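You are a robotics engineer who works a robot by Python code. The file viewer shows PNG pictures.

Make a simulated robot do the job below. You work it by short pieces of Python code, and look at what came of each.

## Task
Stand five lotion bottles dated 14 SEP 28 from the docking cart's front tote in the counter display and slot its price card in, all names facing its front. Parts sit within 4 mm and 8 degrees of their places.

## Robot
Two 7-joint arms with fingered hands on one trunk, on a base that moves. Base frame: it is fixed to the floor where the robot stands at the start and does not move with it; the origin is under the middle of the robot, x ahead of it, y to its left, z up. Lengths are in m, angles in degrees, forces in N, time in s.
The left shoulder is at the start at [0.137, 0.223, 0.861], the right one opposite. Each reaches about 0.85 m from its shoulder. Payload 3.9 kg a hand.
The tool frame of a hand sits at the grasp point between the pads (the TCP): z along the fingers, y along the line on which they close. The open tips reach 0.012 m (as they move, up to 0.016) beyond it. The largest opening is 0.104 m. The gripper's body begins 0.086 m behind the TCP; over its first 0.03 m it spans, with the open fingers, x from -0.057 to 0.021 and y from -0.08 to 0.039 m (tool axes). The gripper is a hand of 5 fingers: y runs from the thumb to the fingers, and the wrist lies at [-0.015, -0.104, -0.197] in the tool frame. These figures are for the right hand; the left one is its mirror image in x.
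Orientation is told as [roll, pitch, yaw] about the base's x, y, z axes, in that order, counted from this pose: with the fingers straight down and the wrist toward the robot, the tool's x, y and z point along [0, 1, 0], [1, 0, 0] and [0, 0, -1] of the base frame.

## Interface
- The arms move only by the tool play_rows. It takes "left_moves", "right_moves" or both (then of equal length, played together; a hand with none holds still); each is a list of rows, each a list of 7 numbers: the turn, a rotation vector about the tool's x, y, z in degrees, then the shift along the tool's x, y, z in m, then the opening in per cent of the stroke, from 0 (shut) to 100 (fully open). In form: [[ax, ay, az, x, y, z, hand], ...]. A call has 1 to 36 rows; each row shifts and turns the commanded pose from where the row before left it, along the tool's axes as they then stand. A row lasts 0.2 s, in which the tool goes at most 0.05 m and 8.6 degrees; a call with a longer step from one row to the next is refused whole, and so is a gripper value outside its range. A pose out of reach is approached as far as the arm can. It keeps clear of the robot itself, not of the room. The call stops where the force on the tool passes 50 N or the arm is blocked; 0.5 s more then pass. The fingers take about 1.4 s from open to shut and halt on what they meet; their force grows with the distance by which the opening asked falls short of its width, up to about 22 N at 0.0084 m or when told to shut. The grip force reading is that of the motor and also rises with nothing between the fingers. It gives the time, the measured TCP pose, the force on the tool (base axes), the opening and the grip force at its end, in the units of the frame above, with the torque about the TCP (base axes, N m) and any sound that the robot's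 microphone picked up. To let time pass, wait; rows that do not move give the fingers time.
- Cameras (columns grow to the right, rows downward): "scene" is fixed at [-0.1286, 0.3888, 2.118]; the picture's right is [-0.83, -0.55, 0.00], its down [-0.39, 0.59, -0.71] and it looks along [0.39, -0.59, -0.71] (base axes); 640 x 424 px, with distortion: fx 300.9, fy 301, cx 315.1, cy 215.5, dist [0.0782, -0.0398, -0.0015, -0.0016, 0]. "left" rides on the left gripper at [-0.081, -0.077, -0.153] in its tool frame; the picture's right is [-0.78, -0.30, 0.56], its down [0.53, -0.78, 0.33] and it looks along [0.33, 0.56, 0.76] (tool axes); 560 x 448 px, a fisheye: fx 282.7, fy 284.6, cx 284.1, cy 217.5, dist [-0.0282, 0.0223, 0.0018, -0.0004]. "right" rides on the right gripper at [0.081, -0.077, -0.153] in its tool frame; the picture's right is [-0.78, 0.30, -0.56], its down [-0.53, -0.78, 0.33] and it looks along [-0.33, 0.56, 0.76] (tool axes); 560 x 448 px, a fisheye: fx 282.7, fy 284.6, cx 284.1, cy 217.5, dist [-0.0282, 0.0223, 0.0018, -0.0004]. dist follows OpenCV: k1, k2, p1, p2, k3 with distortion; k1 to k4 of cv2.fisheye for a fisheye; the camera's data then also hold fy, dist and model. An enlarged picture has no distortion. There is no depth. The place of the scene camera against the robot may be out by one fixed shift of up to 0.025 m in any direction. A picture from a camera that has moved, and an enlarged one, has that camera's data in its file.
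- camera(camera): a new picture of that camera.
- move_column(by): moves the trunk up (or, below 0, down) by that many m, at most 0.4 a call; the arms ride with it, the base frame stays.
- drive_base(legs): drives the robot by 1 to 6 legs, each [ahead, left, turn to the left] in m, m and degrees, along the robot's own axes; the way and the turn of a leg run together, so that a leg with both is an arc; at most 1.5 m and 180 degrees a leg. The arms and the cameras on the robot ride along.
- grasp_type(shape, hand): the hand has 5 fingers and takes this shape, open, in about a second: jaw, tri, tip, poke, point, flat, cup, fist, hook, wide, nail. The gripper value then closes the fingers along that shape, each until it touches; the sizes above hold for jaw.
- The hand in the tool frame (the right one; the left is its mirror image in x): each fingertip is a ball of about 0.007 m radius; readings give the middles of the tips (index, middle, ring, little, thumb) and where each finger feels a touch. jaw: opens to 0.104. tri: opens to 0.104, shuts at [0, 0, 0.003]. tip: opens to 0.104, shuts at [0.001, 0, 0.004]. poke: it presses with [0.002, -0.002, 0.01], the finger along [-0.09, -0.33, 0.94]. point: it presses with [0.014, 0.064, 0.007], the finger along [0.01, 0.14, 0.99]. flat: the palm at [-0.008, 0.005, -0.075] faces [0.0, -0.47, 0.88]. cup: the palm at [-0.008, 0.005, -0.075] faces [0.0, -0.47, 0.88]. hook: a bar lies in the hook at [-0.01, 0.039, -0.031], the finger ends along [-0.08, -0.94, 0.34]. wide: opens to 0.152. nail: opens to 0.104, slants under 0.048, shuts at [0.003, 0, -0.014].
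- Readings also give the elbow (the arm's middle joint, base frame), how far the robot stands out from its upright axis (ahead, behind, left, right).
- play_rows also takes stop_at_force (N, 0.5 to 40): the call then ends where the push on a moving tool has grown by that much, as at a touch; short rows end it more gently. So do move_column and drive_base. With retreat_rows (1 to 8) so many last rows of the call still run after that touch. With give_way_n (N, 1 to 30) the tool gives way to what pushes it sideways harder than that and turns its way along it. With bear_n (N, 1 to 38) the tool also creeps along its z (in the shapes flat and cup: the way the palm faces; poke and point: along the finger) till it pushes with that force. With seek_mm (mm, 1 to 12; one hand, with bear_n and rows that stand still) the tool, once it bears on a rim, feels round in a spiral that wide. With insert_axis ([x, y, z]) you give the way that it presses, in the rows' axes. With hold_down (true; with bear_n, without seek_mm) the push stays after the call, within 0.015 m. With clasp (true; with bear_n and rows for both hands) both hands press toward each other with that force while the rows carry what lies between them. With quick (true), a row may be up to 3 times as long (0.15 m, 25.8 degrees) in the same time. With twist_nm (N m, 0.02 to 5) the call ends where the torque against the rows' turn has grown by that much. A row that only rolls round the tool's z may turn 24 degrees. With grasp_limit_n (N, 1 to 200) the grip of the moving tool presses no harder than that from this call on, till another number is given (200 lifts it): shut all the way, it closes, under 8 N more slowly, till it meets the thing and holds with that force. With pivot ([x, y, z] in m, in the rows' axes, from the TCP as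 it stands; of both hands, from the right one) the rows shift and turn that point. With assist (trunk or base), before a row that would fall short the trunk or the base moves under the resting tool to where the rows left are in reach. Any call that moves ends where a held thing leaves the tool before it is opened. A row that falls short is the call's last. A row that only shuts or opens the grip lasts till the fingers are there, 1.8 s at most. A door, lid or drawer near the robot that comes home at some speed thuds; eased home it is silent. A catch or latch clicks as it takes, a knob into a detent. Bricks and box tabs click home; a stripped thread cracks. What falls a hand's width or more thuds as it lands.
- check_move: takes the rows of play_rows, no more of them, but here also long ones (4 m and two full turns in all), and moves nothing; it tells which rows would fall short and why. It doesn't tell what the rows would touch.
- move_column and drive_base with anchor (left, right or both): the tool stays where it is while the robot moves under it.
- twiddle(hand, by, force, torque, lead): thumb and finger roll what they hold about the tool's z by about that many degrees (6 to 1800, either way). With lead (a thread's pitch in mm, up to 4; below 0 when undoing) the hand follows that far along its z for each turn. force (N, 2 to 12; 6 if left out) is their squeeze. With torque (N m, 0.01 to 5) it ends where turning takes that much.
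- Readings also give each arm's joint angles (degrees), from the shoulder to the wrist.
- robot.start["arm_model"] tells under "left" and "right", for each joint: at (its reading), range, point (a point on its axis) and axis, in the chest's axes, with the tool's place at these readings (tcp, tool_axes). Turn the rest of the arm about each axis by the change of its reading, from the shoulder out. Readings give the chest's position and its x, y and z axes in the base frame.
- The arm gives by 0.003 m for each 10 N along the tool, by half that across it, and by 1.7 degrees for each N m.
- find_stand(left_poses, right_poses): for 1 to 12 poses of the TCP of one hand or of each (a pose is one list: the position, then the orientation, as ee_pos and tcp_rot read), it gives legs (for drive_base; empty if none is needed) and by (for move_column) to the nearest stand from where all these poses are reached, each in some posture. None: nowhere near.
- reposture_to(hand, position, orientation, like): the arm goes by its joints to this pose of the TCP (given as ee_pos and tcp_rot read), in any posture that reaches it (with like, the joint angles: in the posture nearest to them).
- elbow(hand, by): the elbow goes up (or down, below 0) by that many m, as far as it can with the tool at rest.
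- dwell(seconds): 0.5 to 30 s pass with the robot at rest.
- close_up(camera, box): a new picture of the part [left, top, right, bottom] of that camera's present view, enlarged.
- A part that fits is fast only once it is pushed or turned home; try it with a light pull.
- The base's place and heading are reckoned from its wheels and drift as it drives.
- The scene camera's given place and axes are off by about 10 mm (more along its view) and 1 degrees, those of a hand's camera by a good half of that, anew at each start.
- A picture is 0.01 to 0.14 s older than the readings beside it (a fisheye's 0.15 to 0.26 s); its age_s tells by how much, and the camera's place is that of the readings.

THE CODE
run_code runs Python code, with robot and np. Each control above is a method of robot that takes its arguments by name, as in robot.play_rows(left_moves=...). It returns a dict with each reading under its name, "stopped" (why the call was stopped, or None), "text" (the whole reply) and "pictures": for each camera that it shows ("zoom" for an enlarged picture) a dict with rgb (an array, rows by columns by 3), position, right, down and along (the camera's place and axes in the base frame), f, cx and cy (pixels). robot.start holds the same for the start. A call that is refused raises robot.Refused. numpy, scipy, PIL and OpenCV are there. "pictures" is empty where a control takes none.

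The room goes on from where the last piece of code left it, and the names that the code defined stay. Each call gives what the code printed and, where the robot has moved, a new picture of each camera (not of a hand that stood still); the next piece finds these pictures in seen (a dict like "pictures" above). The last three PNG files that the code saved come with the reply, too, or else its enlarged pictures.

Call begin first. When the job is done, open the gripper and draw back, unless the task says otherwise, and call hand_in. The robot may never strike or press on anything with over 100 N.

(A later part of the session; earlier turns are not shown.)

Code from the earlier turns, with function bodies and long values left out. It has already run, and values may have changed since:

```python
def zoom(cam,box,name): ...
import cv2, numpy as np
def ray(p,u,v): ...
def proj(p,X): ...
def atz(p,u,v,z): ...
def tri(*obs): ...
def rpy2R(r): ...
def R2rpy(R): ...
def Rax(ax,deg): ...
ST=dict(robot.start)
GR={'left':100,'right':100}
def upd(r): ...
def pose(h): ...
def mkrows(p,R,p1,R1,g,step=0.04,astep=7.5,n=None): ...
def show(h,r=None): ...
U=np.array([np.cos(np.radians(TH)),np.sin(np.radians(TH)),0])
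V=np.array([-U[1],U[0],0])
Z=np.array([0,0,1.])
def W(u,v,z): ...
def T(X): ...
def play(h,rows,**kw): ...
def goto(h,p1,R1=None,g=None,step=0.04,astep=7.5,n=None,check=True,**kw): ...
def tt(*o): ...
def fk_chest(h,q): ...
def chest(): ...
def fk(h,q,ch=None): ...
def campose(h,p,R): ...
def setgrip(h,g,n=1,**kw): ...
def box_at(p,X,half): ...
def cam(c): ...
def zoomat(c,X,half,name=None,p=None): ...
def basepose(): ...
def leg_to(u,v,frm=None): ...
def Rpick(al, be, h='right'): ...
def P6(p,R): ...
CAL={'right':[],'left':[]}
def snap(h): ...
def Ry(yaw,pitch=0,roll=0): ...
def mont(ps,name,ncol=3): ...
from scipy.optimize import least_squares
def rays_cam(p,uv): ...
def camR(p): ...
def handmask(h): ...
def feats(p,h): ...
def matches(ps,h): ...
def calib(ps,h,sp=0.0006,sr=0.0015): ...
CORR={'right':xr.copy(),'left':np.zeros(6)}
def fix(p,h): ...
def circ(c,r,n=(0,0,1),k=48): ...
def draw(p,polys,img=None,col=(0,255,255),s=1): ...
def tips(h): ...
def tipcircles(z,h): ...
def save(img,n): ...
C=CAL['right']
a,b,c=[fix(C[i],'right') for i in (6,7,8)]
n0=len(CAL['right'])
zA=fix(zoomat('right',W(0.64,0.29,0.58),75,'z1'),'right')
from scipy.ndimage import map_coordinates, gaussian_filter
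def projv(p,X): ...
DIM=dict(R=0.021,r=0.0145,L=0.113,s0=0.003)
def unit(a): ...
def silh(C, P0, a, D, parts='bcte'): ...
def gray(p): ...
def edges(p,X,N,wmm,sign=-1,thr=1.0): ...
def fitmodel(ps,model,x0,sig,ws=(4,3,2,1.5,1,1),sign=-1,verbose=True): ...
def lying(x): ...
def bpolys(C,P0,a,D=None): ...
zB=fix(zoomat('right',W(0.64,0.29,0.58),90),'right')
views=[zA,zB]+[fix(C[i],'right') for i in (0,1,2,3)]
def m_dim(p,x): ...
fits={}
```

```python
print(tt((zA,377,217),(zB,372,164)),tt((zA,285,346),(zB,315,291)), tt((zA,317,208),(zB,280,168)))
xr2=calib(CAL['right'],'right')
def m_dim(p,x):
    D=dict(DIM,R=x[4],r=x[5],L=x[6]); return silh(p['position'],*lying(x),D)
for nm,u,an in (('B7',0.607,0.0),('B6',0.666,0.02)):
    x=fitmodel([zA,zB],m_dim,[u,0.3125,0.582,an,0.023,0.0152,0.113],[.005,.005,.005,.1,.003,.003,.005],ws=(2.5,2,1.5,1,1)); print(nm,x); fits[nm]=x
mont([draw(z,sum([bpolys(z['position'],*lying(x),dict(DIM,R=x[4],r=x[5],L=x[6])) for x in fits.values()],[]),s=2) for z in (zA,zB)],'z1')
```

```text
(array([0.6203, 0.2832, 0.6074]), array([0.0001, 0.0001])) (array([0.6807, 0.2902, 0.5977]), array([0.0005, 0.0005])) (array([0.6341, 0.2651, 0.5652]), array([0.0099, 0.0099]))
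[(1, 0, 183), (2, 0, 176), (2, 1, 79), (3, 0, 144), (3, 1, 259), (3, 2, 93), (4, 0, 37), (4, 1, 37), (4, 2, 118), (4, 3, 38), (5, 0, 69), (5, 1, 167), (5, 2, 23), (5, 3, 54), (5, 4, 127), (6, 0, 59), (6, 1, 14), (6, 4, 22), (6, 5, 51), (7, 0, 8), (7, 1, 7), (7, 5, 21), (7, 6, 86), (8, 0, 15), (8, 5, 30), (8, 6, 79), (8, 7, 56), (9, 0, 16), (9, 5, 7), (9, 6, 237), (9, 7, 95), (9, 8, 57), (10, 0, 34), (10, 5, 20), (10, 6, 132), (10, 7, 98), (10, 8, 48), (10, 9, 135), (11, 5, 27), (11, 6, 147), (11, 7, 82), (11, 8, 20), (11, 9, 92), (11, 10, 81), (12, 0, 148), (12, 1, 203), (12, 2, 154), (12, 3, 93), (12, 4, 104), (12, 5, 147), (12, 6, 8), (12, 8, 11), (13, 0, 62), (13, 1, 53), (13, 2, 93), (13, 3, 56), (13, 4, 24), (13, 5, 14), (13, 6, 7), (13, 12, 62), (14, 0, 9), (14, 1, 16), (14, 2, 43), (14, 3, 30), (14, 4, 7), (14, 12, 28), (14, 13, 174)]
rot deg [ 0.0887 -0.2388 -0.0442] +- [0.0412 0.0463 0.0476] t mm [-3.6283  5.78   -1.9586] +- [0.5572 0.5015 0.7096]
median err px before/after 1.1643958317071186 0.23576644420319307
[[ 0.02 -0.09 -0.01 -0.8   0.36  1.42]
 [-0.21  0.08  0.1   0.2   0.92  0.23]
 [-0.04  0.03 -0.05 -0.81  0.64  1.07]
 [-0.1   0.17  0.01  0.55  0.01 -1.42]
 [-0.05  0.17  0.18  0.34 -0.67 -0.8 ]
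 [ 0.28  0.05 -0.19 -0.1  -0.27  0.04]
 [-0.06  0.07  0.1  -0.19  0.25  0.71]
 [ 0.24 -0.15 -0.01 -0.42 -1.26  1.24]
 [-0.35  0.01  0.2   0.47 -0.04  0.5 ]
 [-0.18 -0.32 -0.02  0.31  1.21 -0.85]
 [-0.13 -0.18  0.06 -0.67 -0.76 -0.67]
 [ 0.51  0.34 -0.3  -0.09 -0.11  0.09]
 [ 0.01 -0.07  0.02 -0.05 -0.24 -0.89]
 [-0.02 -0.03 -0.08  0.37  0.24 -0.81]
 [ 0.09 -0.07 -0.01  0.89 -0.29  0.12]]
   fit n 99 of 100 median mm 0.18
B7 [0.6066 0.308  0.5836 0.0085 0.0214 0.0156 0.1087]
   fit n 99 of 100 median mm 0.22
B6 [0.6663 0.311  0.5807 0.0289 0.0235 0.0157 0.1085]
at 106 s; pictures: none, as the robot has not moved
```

View /workdir/runs/start0/z1.png

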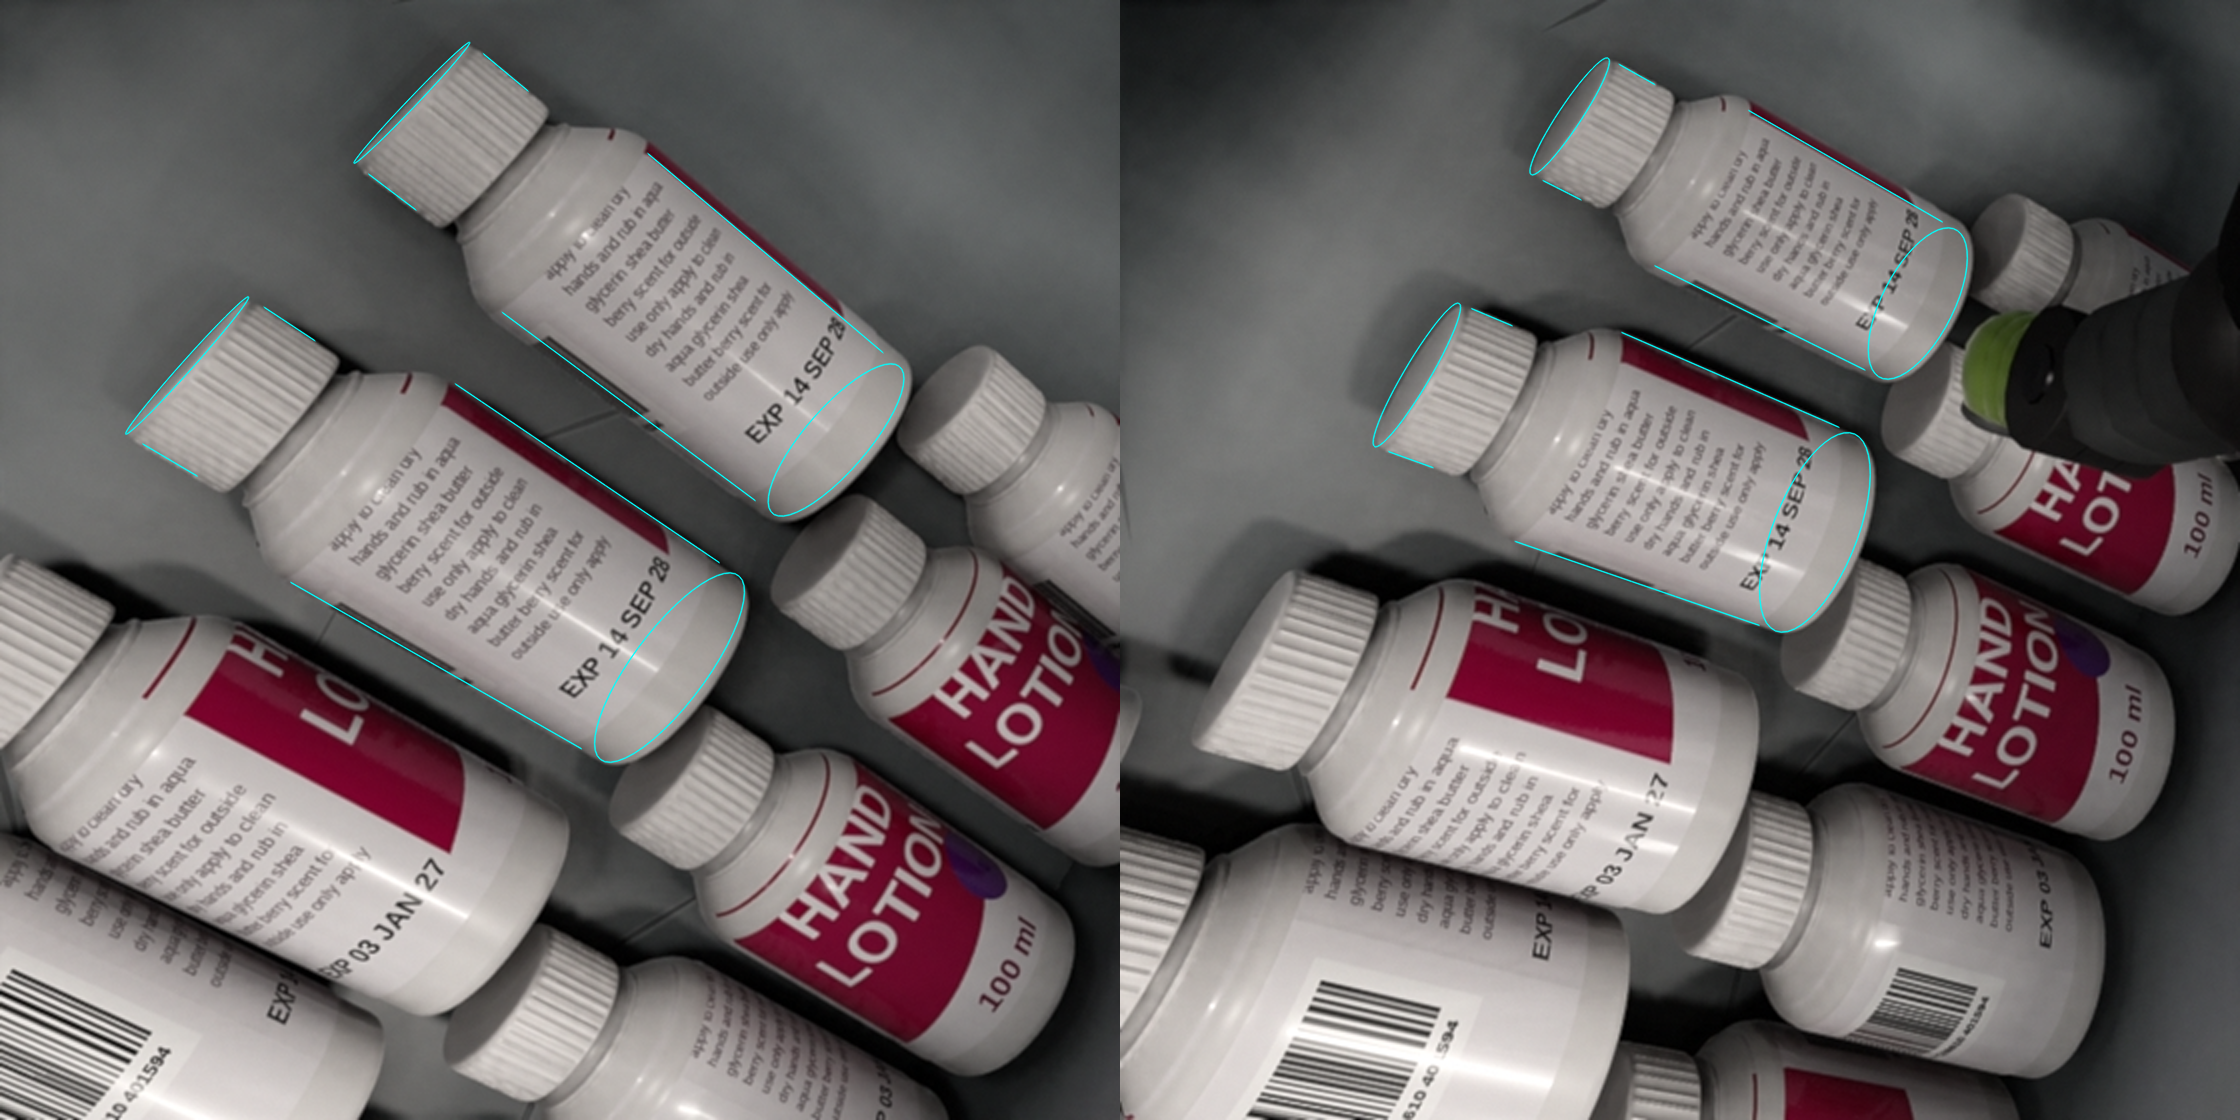

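```python
CORR['right']=xr2.copy()
DIM.update(R=0.0233,r=0.0155,L=0.1085)
pc=fix(CAL['right'][-1],'right'); pc2=fix(CAL['right'][-2],'right')
print('floor NL',tt((pc,163,100),(pc2,167,21)))
print('floor FR',T(atz(pc2,141,441,0.558)))
RIM=np.array([[0.42,0.055,0.778],[1.02,0.055,0.778],[1.02,0.465,0.778],[0.42,0.465,0.778]])
def rimpts():
    P=[]
    for ins in(0,0.018):
        Q=RIM+ins*np.array([[1,1,0],[-1,1,0],[-1,-1,0],[1,-1,0]])
        for i in range(4): P+=list(np.linspace(Q[i],Q[(i+1)%4],60))
    return np.array(P)
def segd(P,a,b):
    t=np.clip((P-a)@(b-a)/((b-a)@(b-a)),0,1); return np.linalg.norm(P-(a+t[:,None]*(b-a)),axis=1).min()
def clear(h='right'):
    p,R,pts=fk(h,ST[h+'_joint angles']); s,e,w=T(pts[1]),T(pts[3]),T(pts[5]); P=rimpts()
    print('  sh',s,'elb',e,'wr',w,'rim dist upper %.3f fore %.3f'%(segd(P,s,e),segd(P,e,w)),'cam',T(campose(h,*pose(h))))
def pickpose(ub,vb,zb,al,be,half=0.0355,du=0.0305,s=0.052,dz=0.002):
    R=Rpick(al,be)
    th=W(ub+du,vb-s,zb+0.0303*np.sin(np.radians(be))+dz)
    return th-R@np.array([0,-half,0.003]),R
pg,Rg=pickpose(0.6055,0.309,0.581,20,18)
goto('right',pg+Z*0.12,Rg,g=55); clear()
r=upd(robot.elbow(hand='right',by=0.05)); clear()
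goto('right',pg+Z*0.05,Rg); show('right'); clear(); print([T(t) for t in tips('right')])
zC=fix(zoomat('right',W(0.62,0.26,0.59),90),'right')
def m_ly(p,x): return silh(p['position'],*lying(x),DIM)
x7=[0.6055,0.309,0.581,0.008]; x6=[0.6663,0.311,0.581,0.029]
save(draw(zC,bpolys(zC['position'],*lying(x7))+bpolys(zC['position'],*lying(x6))+tipcircles(zC,'right'),s=2),'z1')
```

```text
floor NL (array([0.4485, 0.0749, 0.5839]), array([0.0019, 0.0019]))
floor FR [1.008  0.4428 0.558 ]
  sh [ 0.8138 -0.1577  0.8627] elb [0.9356 0.147  0.8628] wr [0.6428 0.201  0.9195] rim dist upper 0.085 fore 0.108 cam [0.6407 0.1285 0.8374]
  sh [ 0.816  -0.1566  0.86  ] elb [0.9418 0.1415 0.9151] wr [0.6448 0.2018 0.918 ] rim dist upper 0.119 fore 0.150 cam [0.6406 0.1286 0.8372]
right t 109.0 pos [0.6504, 0.0741, 0.6361] rot [-20.0, 18.0, 163.5] F [0.5, 0.1, 0.1] w 0.0576 gf 0.1 q [122.1, 27.1, -97.0, 109.6, 77.0, -62.4, -11.4] stop None
  sh [ 0.8154 -0.1565  0.8591] elb [0.9396 0.1463 0.8823] wr [0.643  0.2002 0.8514] rim dist upper 0.097 fore 0.122 cam [0.6397 0.1284 0.7703]
[array([0.5702, 0.2505, 0.6185]), array([0.5686, 0.2667, 0.6248]), array([0.5896, 0.2617, 0.695 ]), array([0.5884, 0.2704, 0.7068]), array([0.6376, 0.2579, 0.6451])]
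at 109 s; pictures: scene, right, z1.png
```

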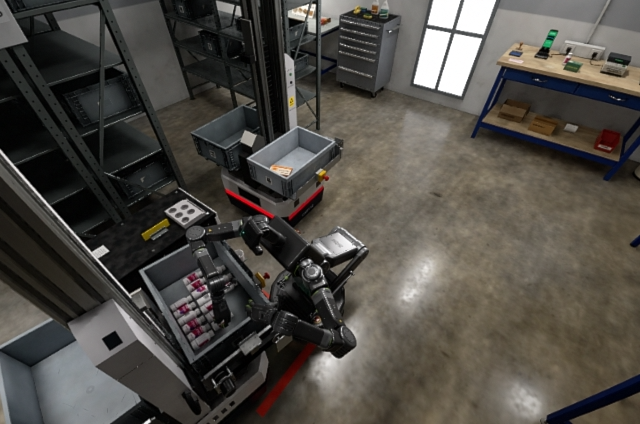

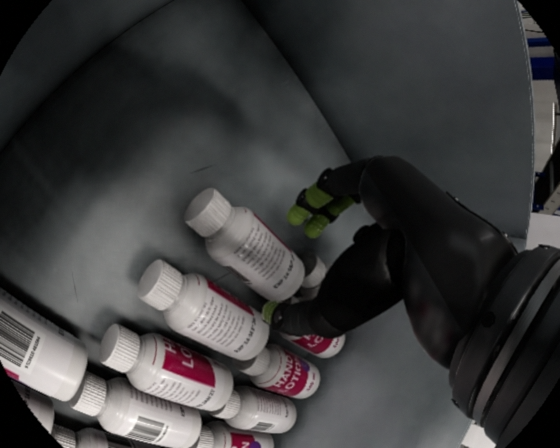

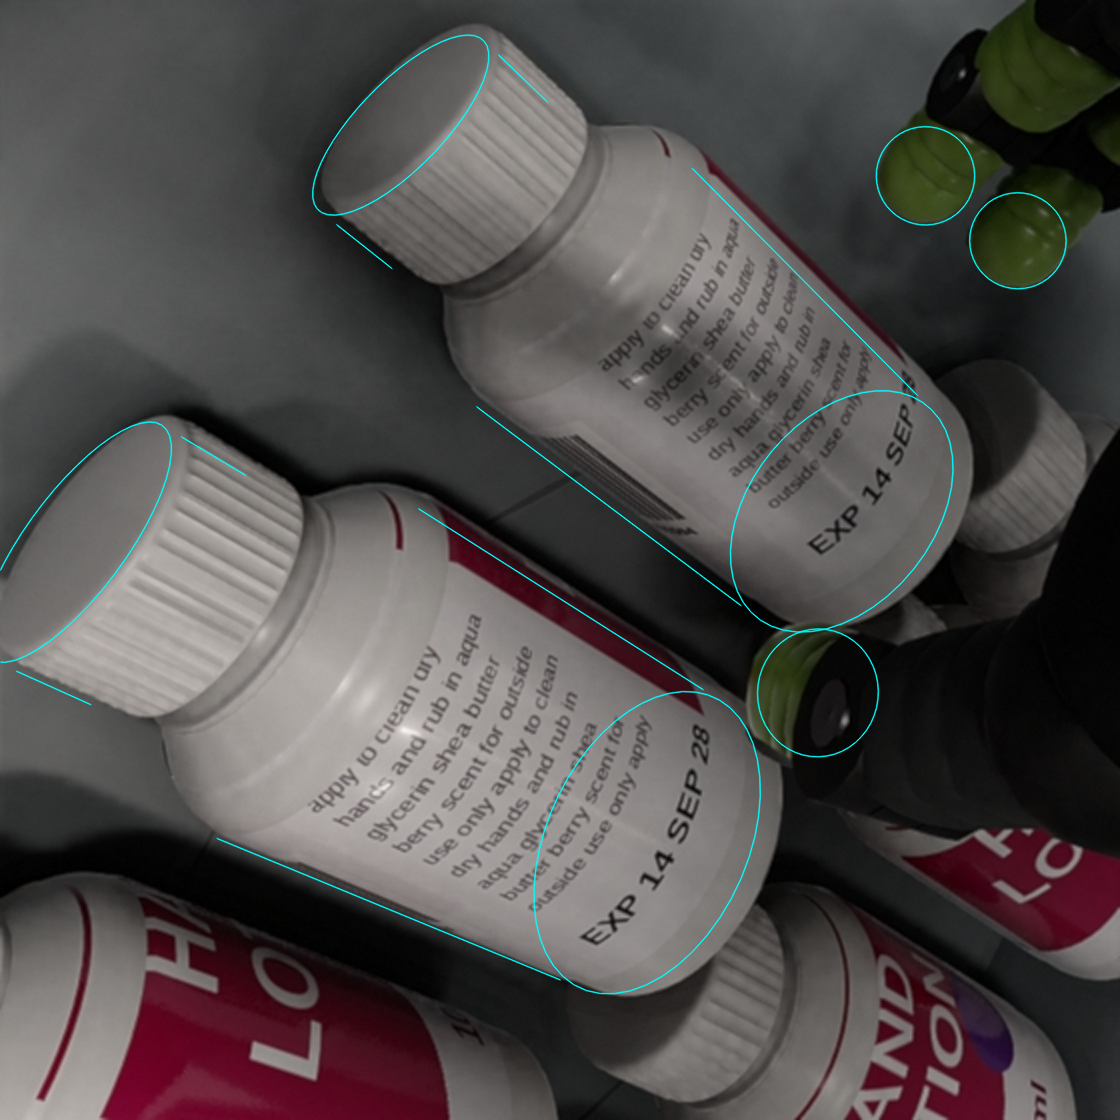

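```python
x7=fitmodel([zC],m_ly,np.array(x7)+[-0.002,0.001,0,0],[.004,.004,.002,.05],ws=(2,1.5,1,1)); x6=fitmodel([zC],m_ly,np.array(x6)+[-0.001,0.001,0,0],[.004,.004,.002,.05],ws=(2,1.5,1,1)); print(x7,x6)
def mid(x,s=0.052):
    P,a=lying(x); return T(P+a*s)
print(mid(x7),mid(x6))
gap=(mid(x6)[0]-mid(x7)[0])/2; print(gap)
pg,Rg=pickpose(mid(x7)[0],x7[1],0.581,20,18,du=gap-0.0005)
goto('right',pg+Z*0.025,Rg); 
r=goto('right',pg,Rg,step=0.005,stop_at_force=3); show('right'); clear(); print([T(t) for t in tips('right')]); print(r['text'])
zD=fix(zoomat('right',pose('right')[0],110,'z1'),'right')
```

```text
fit n 49 of 50 median mm 0.16
   fit n 47 of 50 median mm 0.20
[0.6043 0.3068 0.5853 0.012 ] [0.6643 0.3096 0.5855 0.0281]
[0.6049 0.2548 0.5853] [0.6657 0.2576 0.5855]
0.030405421276660516
STOPPED stopped in row 5 (right hand): the force on the tool changed by as much as was asked; the commanded pose now lies on the row's line, as far along as the tool got
right t 111.2 pos [0.649, 0.0725, 0.5913] rot [-20.0, 17.8, 163.5] F [-0.3, 0.3, 2.1] w 0.0573 gf 0.1 q [117.2, 26.7, -99.3, 109.4, 70.7, -59.8, -9.6] stop stopped in row 5 (right hand): the force on the tool changed by as much as was asked; the commanded pose now lies on the row's line, as far along as the tool got
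  sh [ 0.8154 -0.1565  0.859 ] elb [0.9376 0.148  0.8556] wr [0.6424 0.1973 0.8079] rim dist upper 0.078 fore 0.101 cam [0.6393 0.1265 0.7254]
[array([0.57  , 0.2482, 0.5736]), array([0.5676, 0.2648, 0.5801]), array([0.5889, 0.2598, 0.6503]), array([0.5878, 0.2684, 0.662 ]), array([0.6367, 0.2559, 0.6002])]
t: 111.2
left_ee_pos: [0.377, -0.0038, 0.9505]
left_tcp_rot: [-44.9, 0.1, 34.5]
left_contact_force: [0.0, -0.8, 0.1]
left_ft_torque: [0.0, -0.04, 0.06]
left_grip_width: 0.1039
left_gripper_force: 0.1
left_shape: jaw
left_fingertips: [[-0.0059, 0.0584, 0.0029], [0.011, 0.0586, 0.0034], [0.0281, 0.0598, -0.0001], [0.0427, 0.0573, -0.0195], [0.0004, -0.0594, 0.0019]]
left_joint angles: [112.0, 71.7, -37.8, 107.4, 139.1, -88.1, 30.7]
left_elbow: [0.04, -0.0761, 0.8629]
right_ee_pos: [0.649, 0.0725, 0.5913]
right_tcp_rot: [-20.0, 17.8, 163.5]
right_contact_force: [-0.3, 0.3, 2.1]
right_ft_torque: [0.02, 0.04, -0.03]
right_grip_width: 0.0573
right_gripper_force: 0.1
right_shape: tri
right_fingertips: [[0.0087, 0.0352, 0.0046], [-0.0092, 0.0354, 0.0038], [-0.0251, -0.0063, -0.0546], [-0.0372, -0.0088, -0.0625], [-0.0001, -0.0365, 0.0026]]
right_touch: [[0.0125, 0.0381, 0.0126], -, -, -, -]
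right_joint angles: [117.2, 26.7, -99.3, 109.4, 70.7, -59.8, -9.6]
right_elbow: [0.9428, -0.1269, 0.8567]
right joints allow a turn about the tool's z of: [160.0, -170.0]
trunk travel left (down, up): [-0.023, 0.368]
robot x, y, heading: [0.4869, -0.4598, 74.8]
stands out: [0.593, 0.462, 0.605, 0.415]
chest position: [0.5131, -0.3556, 0.8759]
chest axes: [[0.2333, 0.856, -0.4614], [-0.965, 0.2622, -0.0014], [0.1198, 0.4456, 0.8872]]
stopped in row 5 (right hand): the force on the tool changed by as much as was asked; the commanded pose now lies on the row's line, as far along as the tool got
at 111 s; pictures: scene, right, z1.png
```

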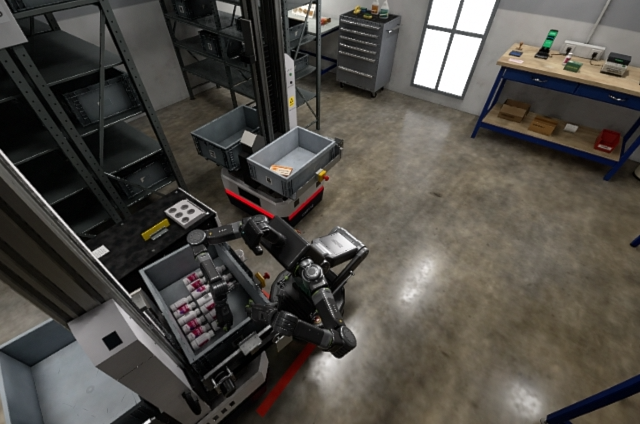

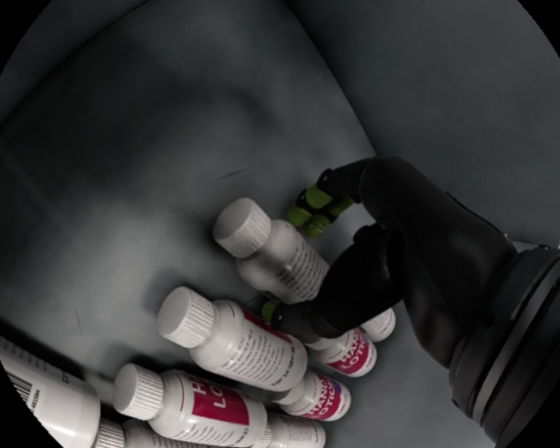

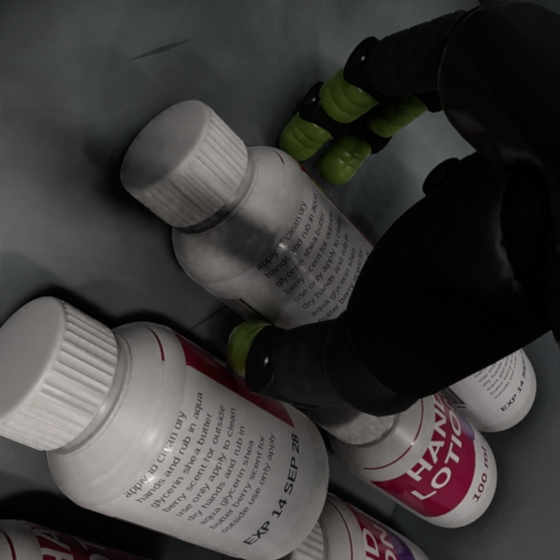

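```python
ZB=0.586
p,R=pose('right')
goto('right',p+Z*0.002,Rg)
r=setgrip('right',0,grasp_limit_n=14); show('right'); print(ST['right_fingertips'],r.get('right_touch'))
zD=fix(zoomat('right',pose('right')[0],110),'right')
p,R=pose('right')
r=goto('right',p+Z*0.04,Rg,step=0.008); show('right'); print(ST['right_fingertips'],r.get('right_touch'))
zE=fix(zoomat('right',pose('right')[0],110),'right')
mont([zD,zE],'z1')
```

```text
right t 113.3 pos [0.6483, 0.0714, 0.5936] rot [-20.3, 18.2, 162.9] F [0.7, 0.2, -0.2] w 0.0386 gf 13.9 q [117.5, 26.4, -99.3, 109.6, 70.2, -60.5, -8.7] stop None
[[0.0092, 0.0219, 0.0042], [-0.0087, 0.0224, 0.0043], [-0.0251, -0.0063, -0.0546], [-0.0372, -0.0088, -0.0625], [-0.0007, -0.0347, 0.0033]] [[0.0071, 0.0173, 0.003], [-0.0086, 0.0157, 0.0062], None, None, [0.0001, -0.0282, 0.0038]]
right t 114.9 pos [0.6485, 0.0696, 0.6354] rot [-19.7, 18.0, 163.4] F [-0.1, -0.4, -1.0] w 0.036 gf 13.9 q [120.9, 27.0, -95.8, 110.1, 76.3, -63.6, -11.0] stop None
[[0.0092, 0.0219, 0.0042], [-0.0089, 0.0208, 0.0027], [-0.0241, -0.0039, -0.0648], [-0.0365, -0.0061, -0.0705], [-0.0006, -0.0323, 0.003]] [[0.0077, 0.0166, 0.0031], [-0.0084, 0.0161, 0.0046], None, None, [0.0003, -0.0275, 0.0042]]
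at 115 s; pictures: scene, right, z1.png
```

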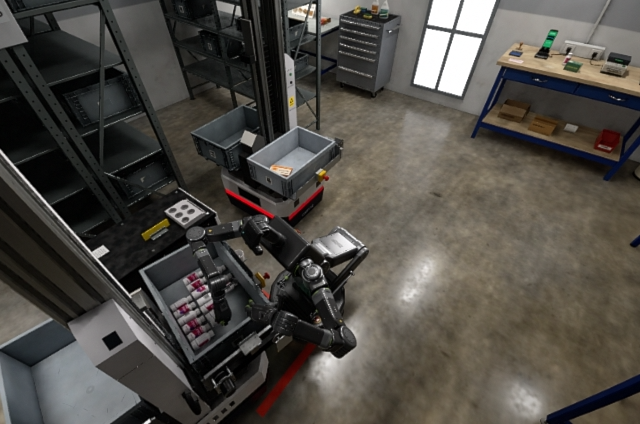

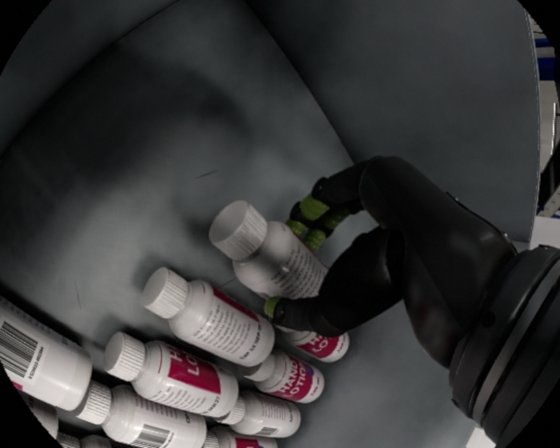

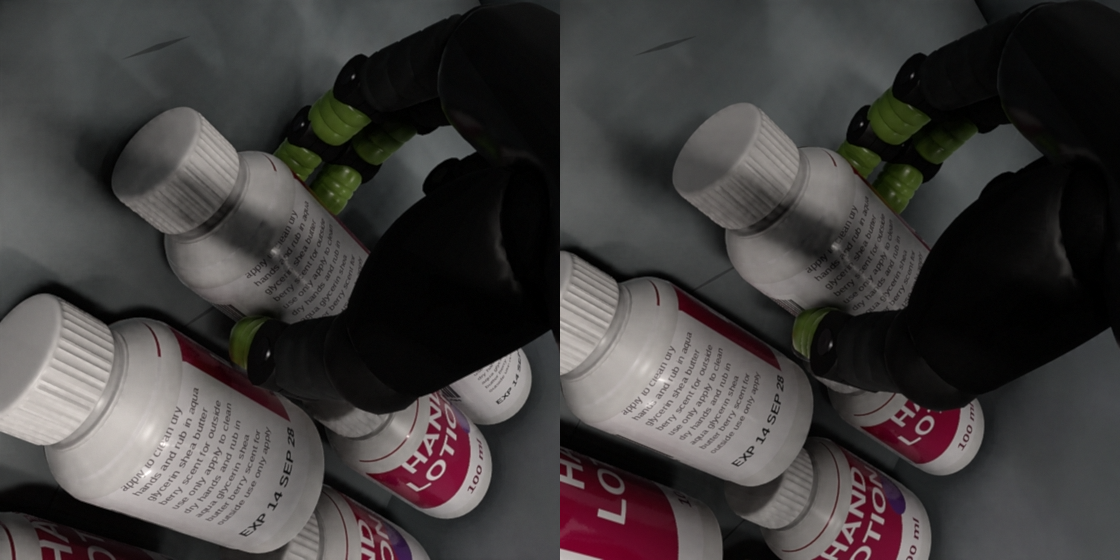

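```python
def inhand(z,tcp,x0,sig=(.004,.004,.004,.08,.08),parts='bct',ws=(3,2,1.5,1,1),smin=0.045):
    # x: point at s=0.052 in tool frame; axis angles
    p,R=tcp
    def geo(x):
        a=unit([np.cos(x[3])*np.cos(x[4]),np.sin(x[4]),-np.sin(x[3])*np.cos(x[4])]); return np.array(x[:3])-a*0.052,a
    def m(pp,x):
        P,a=geo(x); return silh(pp['position'],p+R@P,R@a,dict(DIM,smin=smin),parts)
    x=fitmodel([z],m,x0,sig,ws=ws); P,a=geo(x)
    return x,P,a,draw(z,bpolys(z['position'],p+R@P,R@a))
xh,Ph,ah,im=inhand(zE,pose('right'),[0,-0.006,0.003,np.radians(20),0],sig=(.004,.002,.003,.08,.05)); print(xh,np.degrees(xh[3:]),Ph,ah); save(im,'z1')
def Rstand(psi,a_t):
    d=U*np.cos(np.radians(psi))+V*np.sin(np.radians(psi))
    zt=unit(np.array([0,0,1.])-a_t*a_t[2]); Mt=np.array([a_t,np.cross(zt,a_t),zt]).T
    Mw=np.array([Z,np.cross(d,Z),d]).T
    return Mw@Mt.T
def path(h,wps,g=None,step=0.04,astep=7.5,run=True,**kw):
    p,R=pose(h); g=GR[h] if g is None else g; rows=[]
    for p1,R1 in wps:
        rows+=mkrows(p,R,np.array(p1),R1,g,step,astep); p,R=np.array(p1),R1
    print('rows',len(rows))
    p,R=pose(h); big=[]
    for p1,R1 in wps:
        big+=mkrows(p,R,np.array(p1),R1,g,0.15,20); p,R=np.array(p1),R1
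    c=robot.check_move(**{h+'_moves':rows if len(rows)<=36 else big})
    if 'every row is in reach' not in c['text']:
        print('CHECK:',c['text']); raise RuntimeError('not in reach')
    if run: GR[h]=g; return play(h,rows,**kw)
TS=np.array([1.237,0.245])
Rs=Rstand(60,ah)
goto('right',W(0.64,0.27,0.86),Rg,step=0.025)
path('right',[(W(0.85,0.27,0.92),Ry(120,-20)),(W(1.1,0.27,0.93),Rstand(110,ah)),(W(1.22,0.25,0.90),Rs)],run=False)
```

```text
fit n 40 of 41 median mm 0.07
[ 0.0011 -0.004   0.0112  0.3781 -0.0352] [21.6655 -2.0173] [-0.0472 -0.0021  0.0303] [ 0.9288 -0.0352 -0.369 ]
rows 32
at 117 s; pictures: scene, right, z1.png
```

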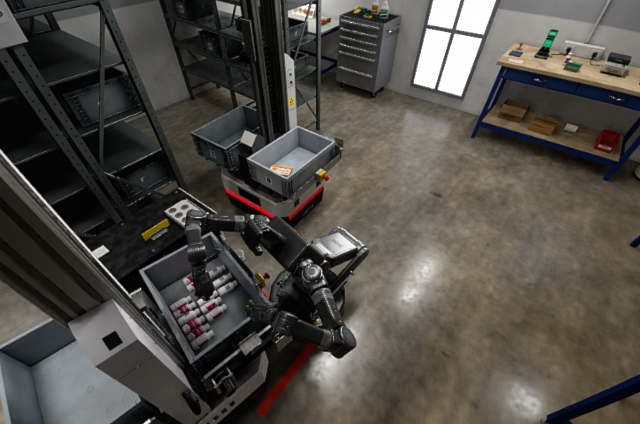

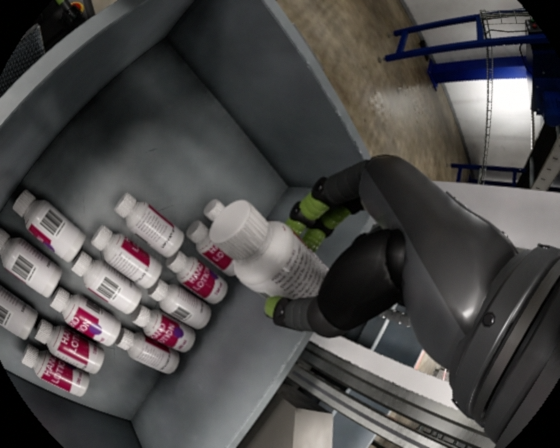

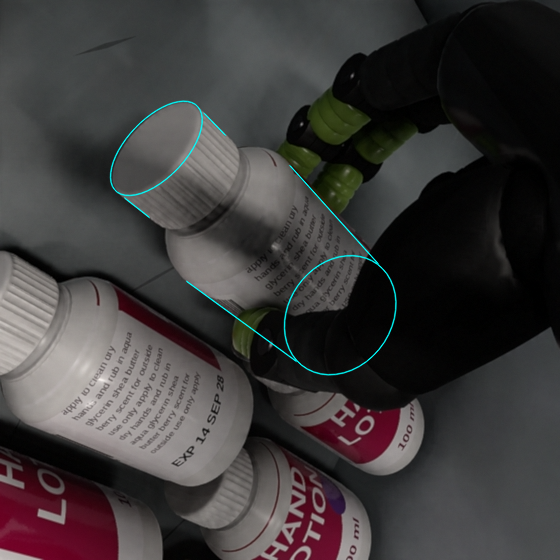

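```python
r=path('right',[(W(0.85,0.27,0.92),Ry(120,-20)),(W(1.1,0.27,0.93),Rstand(110,ah)),(W(1.22,0.25,0.88),Rs)],step=0.03,astep=6)
show('right'); clear(); print(r.get('right_touch'))
zE=fix(zoomat('right',pose('right')[0],110),'right')
xh,Ph,ah,im=inhand(zE,pose('right'),xh,sig=(.004,.002,.003,.08,.05)); print(xh,np.degrees(xh[3:]),Ph,ah); save(im,'z1')
z2=zoom('scene',[130,160,260,270],'z2')
```

```text
rows 41
right t 127.4 pos [1.2429, -0.1072, 0.879] rot [68.3, 2.1, -47.5] F [-1.0, -0.1, -1.3] w 0.0353 gf 14.1 q [121.2, 90.5, -76.0, 113.8, 23.6, -99.6, 154.7] stop None
  sh [ 0.8176 -0.155   0.8544] elb [ 1.1448 -0.1309  0.86  ] wr [1.0369 0.1392 0.9455] rim dist upper 0.210 fore 0.148 cam [1.1022 0.1931 1.0136]
[[0.0078, 0.0172, 0.0027], [-0.0081, 0.0158, 0.0051], None, None, [0.0016, -0.0281, 0.0045]]
   fit n 41 of 41 median mm 0.06
[ 0.0027 -0.0048  0.0083  0.456  -0.0196] [26.1277 -1.1215] [-0.044  -0.0038  0.0312] [ 0.8976 -0.0196 -0.4403]
at 127 s; pictures: scene, right, z1.png, z2.png
```

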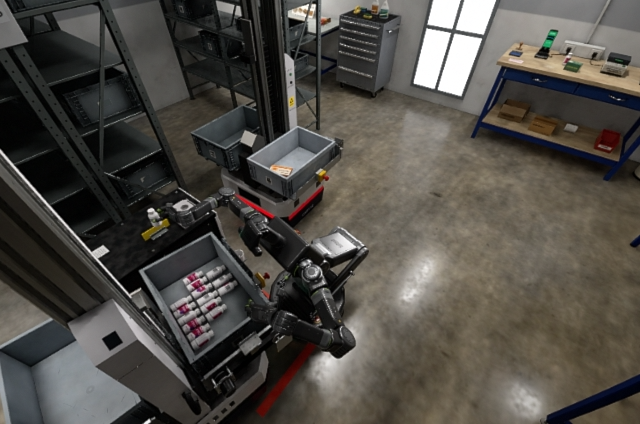

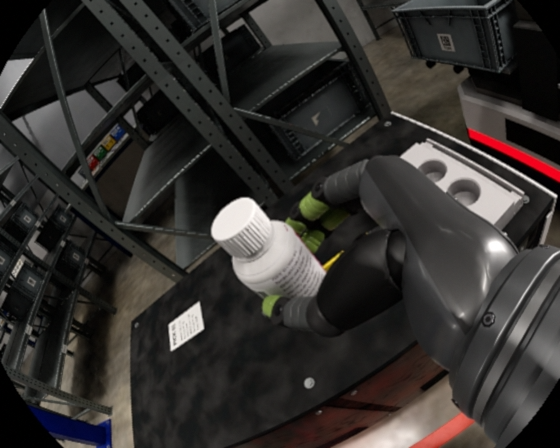

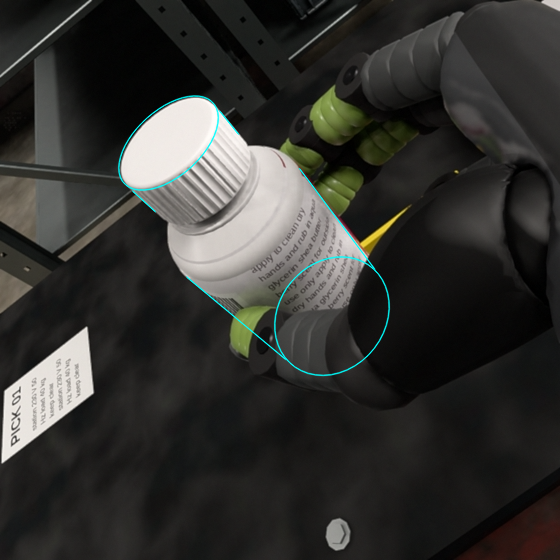

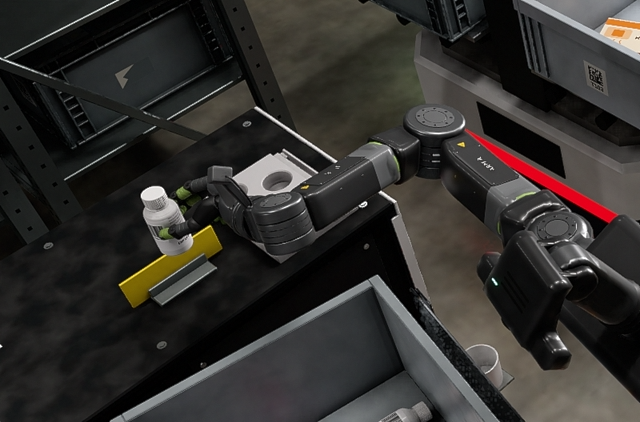

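```python
ZC=0.680
TS=np.array([1.225,0.295])
Rs=Rstand(85,ah)
def standpos(h): return W(TS[0],TS[1],ZC+h)-Rs@Ph
goto('right',standpos(0.10),Rs,step=0.02,astep=5); show('right'); clear()
goto('right',standpos(0.03),Rs,step=0.02); show('right'); clear()
zE=fix(zoomat('right',pose('right')[0],110),'right')
xh,Ph,ah,im=inhand(zE,pose('right'),xh,sig=(.004,.002,.003,.08,.05)); print(xh,np.degrees(xh[3:]),Ph,ah); save(im,'z1')
z2=zoom('scene',[130,180,230,270],'z2')
```

```text
right t 129.1 pos [1.2592, -0.0774, 0.8322] rot [63.9, 1.3, -22.0] F [-0.9, 0.0, -1.6] w 0.0346 gf 14.7 q [116.9, 100.5, -78.7, 109.3, 33.9, -62.7, 140.7] stop None
  sh [ 0.8177 -0.1552  0.8543] elb [ 1.1443 -0.1877  0.8586] wr [1.1095 0.1087 0.9115] rim dist upper 0.224 fore 0.156 cam [1.1458 0.1912 0.974 ]
right t 130.3 pos [1.2595, -0.077, 0.764] rot [64.0, 1.2, -22.0] F [0.5, -0.2, -1.7] w 0.0346 gf 13.8 q [114.1, 101.3, -88.8, 110.1, 23.6, -56.8, 153.5] stop None
  sh [ 0.8178 -0.1549  0.8538] elb [ 1.1439 -0.1915  0.8568] wr [1.1101 0.1094 0.8434] rim dist upper 0.223 fore 0.111 cam [1.1457 0.1914 0.9055]
   fit n 41 of 41 median mm 0.08
[ 0.0025 -0.0042  0.0083  0.4652 -0.0373] [26.6519 -2.1374] [-0.0439 -0.0023  0.0316] [ 0.8931 -0.0373 -0.4483]
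at 130 s; pictures: scene, right, z1.png, z2.png
```

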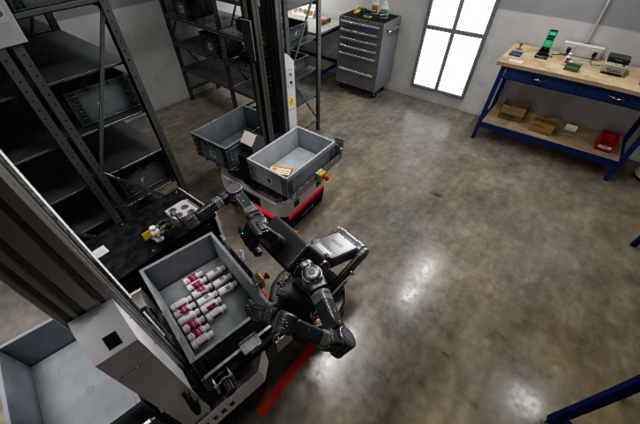

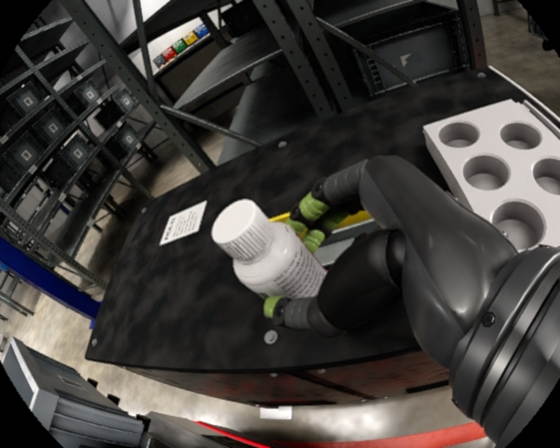

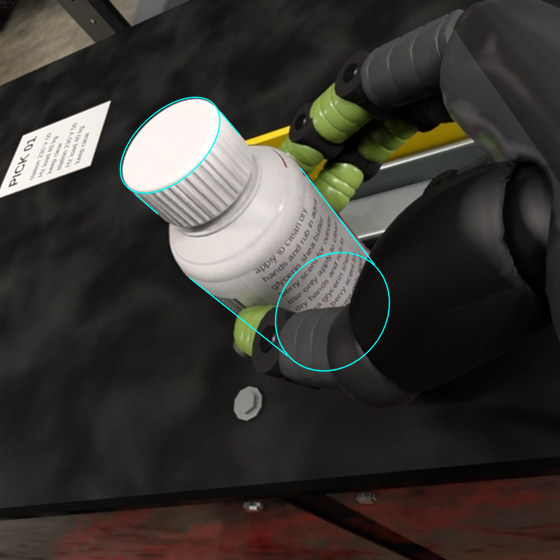

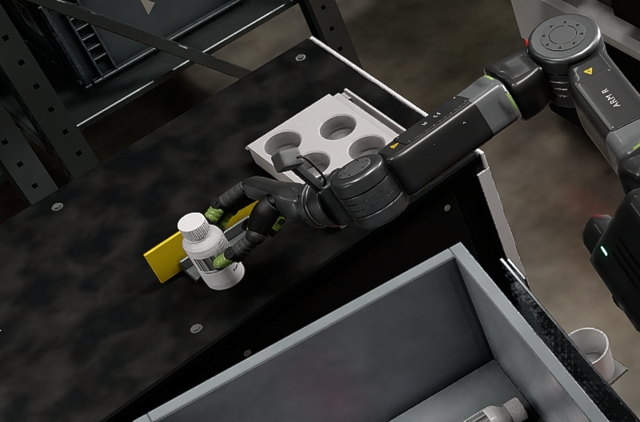

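```python
r=goto('right',standpos(0.008),Rs,step=0.01)
r=goto('right',standpos(-0.006),Rs,step=0.002,stop_at_force=2.0); show('right'); p,R=pose('right'); print('base z',T(p+R@Ph),T(R@ah), r.get('right_touch'))
r=upd(robot.dwell(seconds=0.5)); show('right')
```

```text
STOPPED stopped in row 7 (right hand): the force on the tool changed by as much as was asked; the commanded pose now lies on the row's line, as far along as the tool got
right t 133.3 pos [1.2582, -0.0762, 0.7308] rot [64.2, 1.2, -22.0] F [-0.4, -0.1, -0.3] w 0.0346 gf 13.8 q [111.3, 100.5, -92.8, 109.7, 17.3, -54.9, 161.2] stop stopped in row 7 (right hand): the force on the tool changed by as much as was asked; the commanded pose now lies on the row's line, as far along as the tool got
base z [1.225  0.2961 0.6775] [-0.0177 -0.0133  0.9998] [[0.008, 0.0168, 0.0028], [-0.008, 0.0155, 0.0048], None, None, [0.0006, -0.0273, 0.0039]]
right t 133.8 pos [1.2583, -0.0761, 0.7309] rot [64.2, 1.2, -22.0] F [0.3, -0.7, -0.1] w 0.0346 gf 13.7 q [111.3, 100.5, -92.8, 109.7, 17.2, -54.9, 161.2] stop None
at 134 s; pictures: scene, right
```

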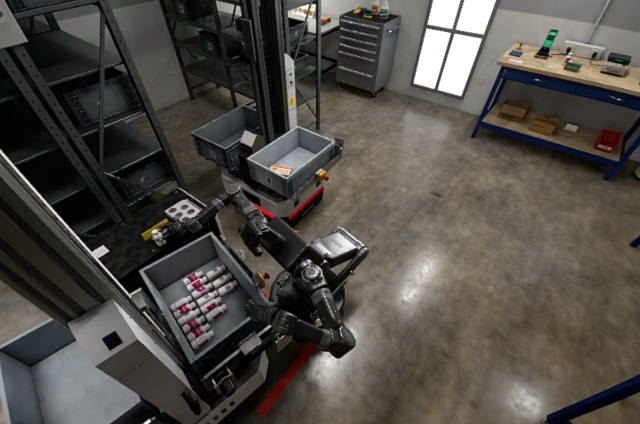

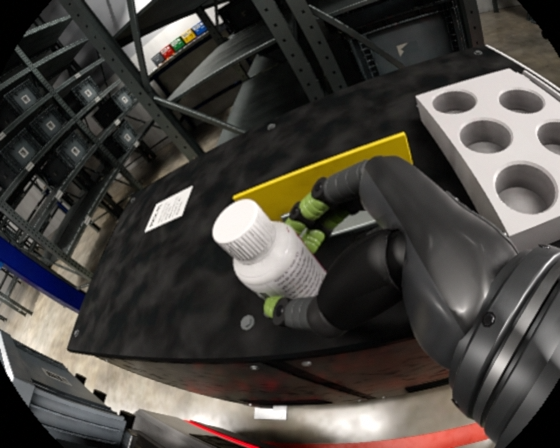

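```python
r=setgrip('right',68); show('right'); print(ST['right_fingertips'],r.get('right_touch'))
p1=snap('right')
p,R=pose('right')
goto('right',p-R[:,2]*0.045+Z*0.02,Rs,step=0.015); show('right')
zF=zoomat('right',W(TS[0],TS[1],0.735),80)
goto('right',p-R[:,2]*0.05+Z*0.12,Rs,step=0.03); show('right'); clear()
mont([p1,zF],'z1')
```

```text
right t 135.3 pos [1.2583, -0.0762, 0.7312] rot [64.2, 1.2, -22.0] F [-0.4, 0.5, -0.1] w 0.0714 gf 0.0 q [111.3, 100.5, -92.8, 109.7, 17.3, -54.9, 161.2] stop None
[[0.0091, 0.0419, 0.0038], [-0.0088, 0.0419, 0.0044], [-0.025, -0.0069, -0.0554], [-0.0359, -0.0077, -0.063], [-0.0007, -0.0437, 0.0029]] None
right t 136.7 pos [1.244, -0.1135, 0.771] rot [63.7, 1.1, -22.2] F [-0.6, -0.3, 0.1] w 0.0714 gf 0.1 q [112.1, 108.3, -86.6, 116.9, 24.4, -56.9, 153.4] stop None
right t 138.0 pos [1.2418, -0.119, 0.8734] rot [63.6, 1.1, -22.2] F [0.2, 0.9, -0.1] w 0.0714 gf 0.0 q [119.6, 106.2, -72.9, 114.7, 40.6, -67.3, 133.8] stop None
  sh [ 0.8164 -0.1552  0.8544] elb [ 1.138  -0.2207  0.8575] wr [1.1026 0.0654 0.9511] rim dist upper 0.224 fore 0.184 cam [1.1403 0.1474 1.0154]
at 138 s; pictures: scene, right, z1.png
```

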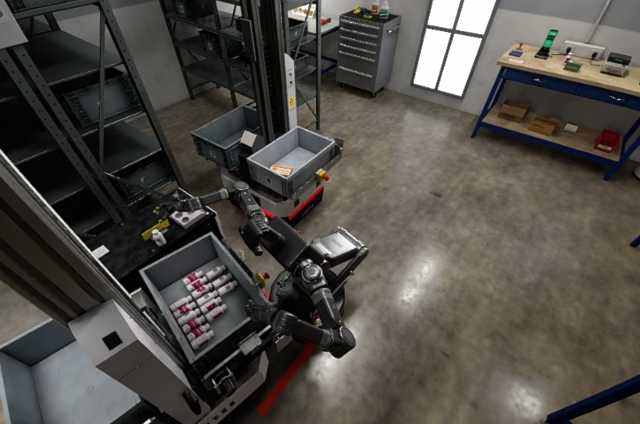

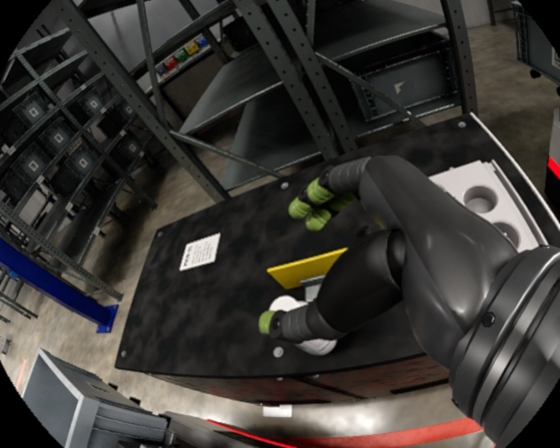

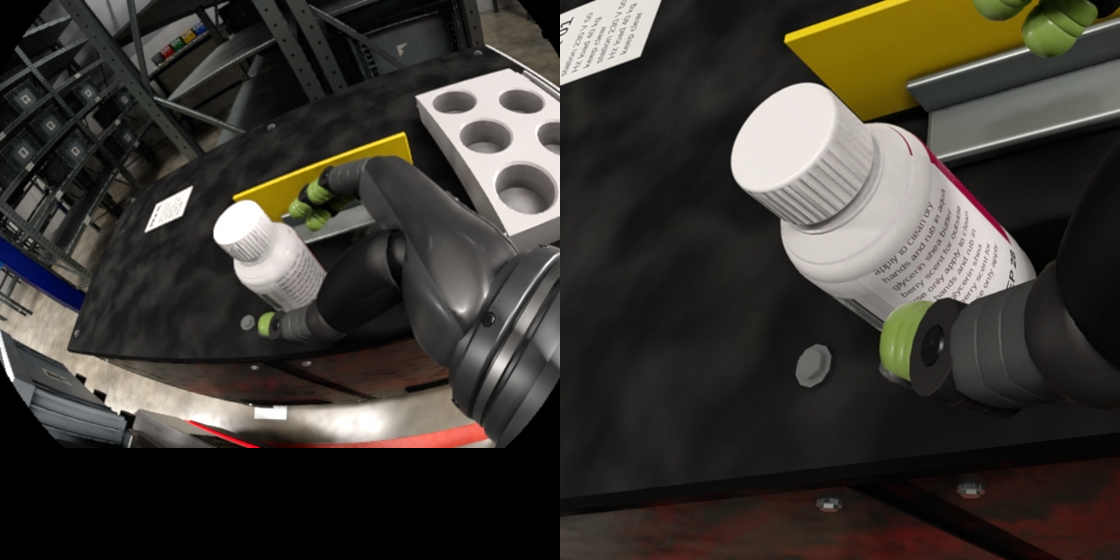

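```python
def rawzoom(X,half,h='right'):
    p=cam(h); z=robot.close_up(camera=h,box=box_at(fix(p,h),X,half))['pictures']['zoom']; z=dict(z); z['tcp']=pose(h); return z
def unwrap(z,P0,a,e0,rad=None,srange=(0.0,0.09),res=6):
    e0=unit(e0-a*(e0@a)); e1=np.cross(a,e0); ang=np.radians(np.arange(-180,180,0.5*3/3)); ss=np.arange(srange[1],srange[0],-0.0002)
    A,S=np.meshgrid(ang,ss); N=np.cos(A)[...,None]*e0+np.sin(A)[...,None]*e1
    rr=np.interp(S,[0,0.074,0.079,0.086,0.09],[DIM['R'],DIM['R'],0.0215,0.0165,0.0135])
    X=P0+S[...,None]*a+rr[...,None]*N
    uv=projv(z,X.reshape(-1,3)).reshape(*A.shape,2).astype(np.float32)
    im=cv2.remap(z['rgb'],uv[...,0],uv[...,1],cv2.INTER_LINEAR)
    vis=((z['position']-X)*N).sum(-1)/np.linalg.norm(z['position']-X,axis=-1)>0.08
    im[~vis]=0
    return im
def ruler(im):
    im=cv2.resize(im,None,fx=2,fy=1,interpolation=cv2.INTER_LINEAR)
    for d in range(-180,180,10):
        x=(d+180)*4; cv2.line(im,(x,0),(x,14 if d%30==0 else 7),(0,255,255),1)
        if d%30==0: cv2.putText(im,str(d),(x+2,26),0,0.45,(0,255,255),1)
    return im
def upright(x): return W(x[0],x[1],x[2]),unit(Z+U*x[3]+V*x[4])
def m_up(p,x): return silh(p['position'],*upright(x),DIM,'bct')
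path('right',[(W(1.24,0.22,0.90),Ry(90,-35,30)),(W(1.26,0.25,0.88),Ry(95,-10,0))]); show('right'); clear()
zG=rawzoom(W(TS[0],TS[1],0.735),60); CAL['right'].append(snap('right'))
goto('right',W(1.36,0.27,0.86),Ry(105,-10,-15)); show('right')
zH=rawzoom(W(TS[0],TS[1],0.735),60); CAL['right'].append(snap('right'))
vs=[fix(z,'right') for z in (zF,zG,zH)]
xb=fitmodel(vs[1:],m_up,[TS[0],TS[1],0.679,0,0],[.005,.005,.004,.002,.002]); print(xb)
mont([draw(z,bpolys(z['position'],*upright(xb))) for z in vs],'z1')
save(np.vstack([ruler(unwrap(z,*upright(xb),U)) for z in vs[1:]]),'z2')
```

```text
rows 19
right t 142.3 pos [1.2802, -0.1208, 0.8799] rot [-0.3, -10.2, 78.3] F [-0.2, 0.2, 0.6] w 0.0714 gf 0.1 q [142.5, 81.9, -72.5, 55.6, 92.3, -85.3, -29.5] stop None
  sh [ 0.8169 -0.157   0.8537] elb [ 1.1371 -0.0927  0.8862] wr [1.2858 0.109  1.0567] rim dist upper 0.195 fore 0.217 cam [1.1886 0.1406 1.0164]
CHECK: right hand would fall short: row 3 (row 3: the arm is stretched; short by 0.01 m and 1.0 degrees; no clear posture reaches the last pose from here; it does with the base 0.0 m ahead and -0.1 to the left; it does with the tool turned by [0.0, -15.0, -3.0] degrees about the base axes; with assist the robot looks for a place from which the rows are in reach)
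right fingertips at the last pose, as now bent (base frame): [[1.372, -0.086, 0.861], [1.39, -0.088, 0.866], [1.388, -0.147, 0.918], [1.397, -0.15, 0.927], [1.378, -0.171, 0.849]]
Traceback (most recent call last):
  File "code34", line 24, in <module>
    goto('right',W(1.36,0.27,0.86),Ry(105,-10,-15)); show('right')
    ~~~~^^^^^^^^^^^^^^^^^^^^^^^^^^^^^^^^^^^^^^^^^^^
  File "code7", line 20, in goto
    print('CHECK:',c['text']); raise RuntimeError('not in reach')
                               ^^^^^^^^^^^^^^^^^^^^^^^^^^^^^^^^^^
RuntimeError: not in reach
at 142 s; pictures: scene, right, 235_zoom.png
```

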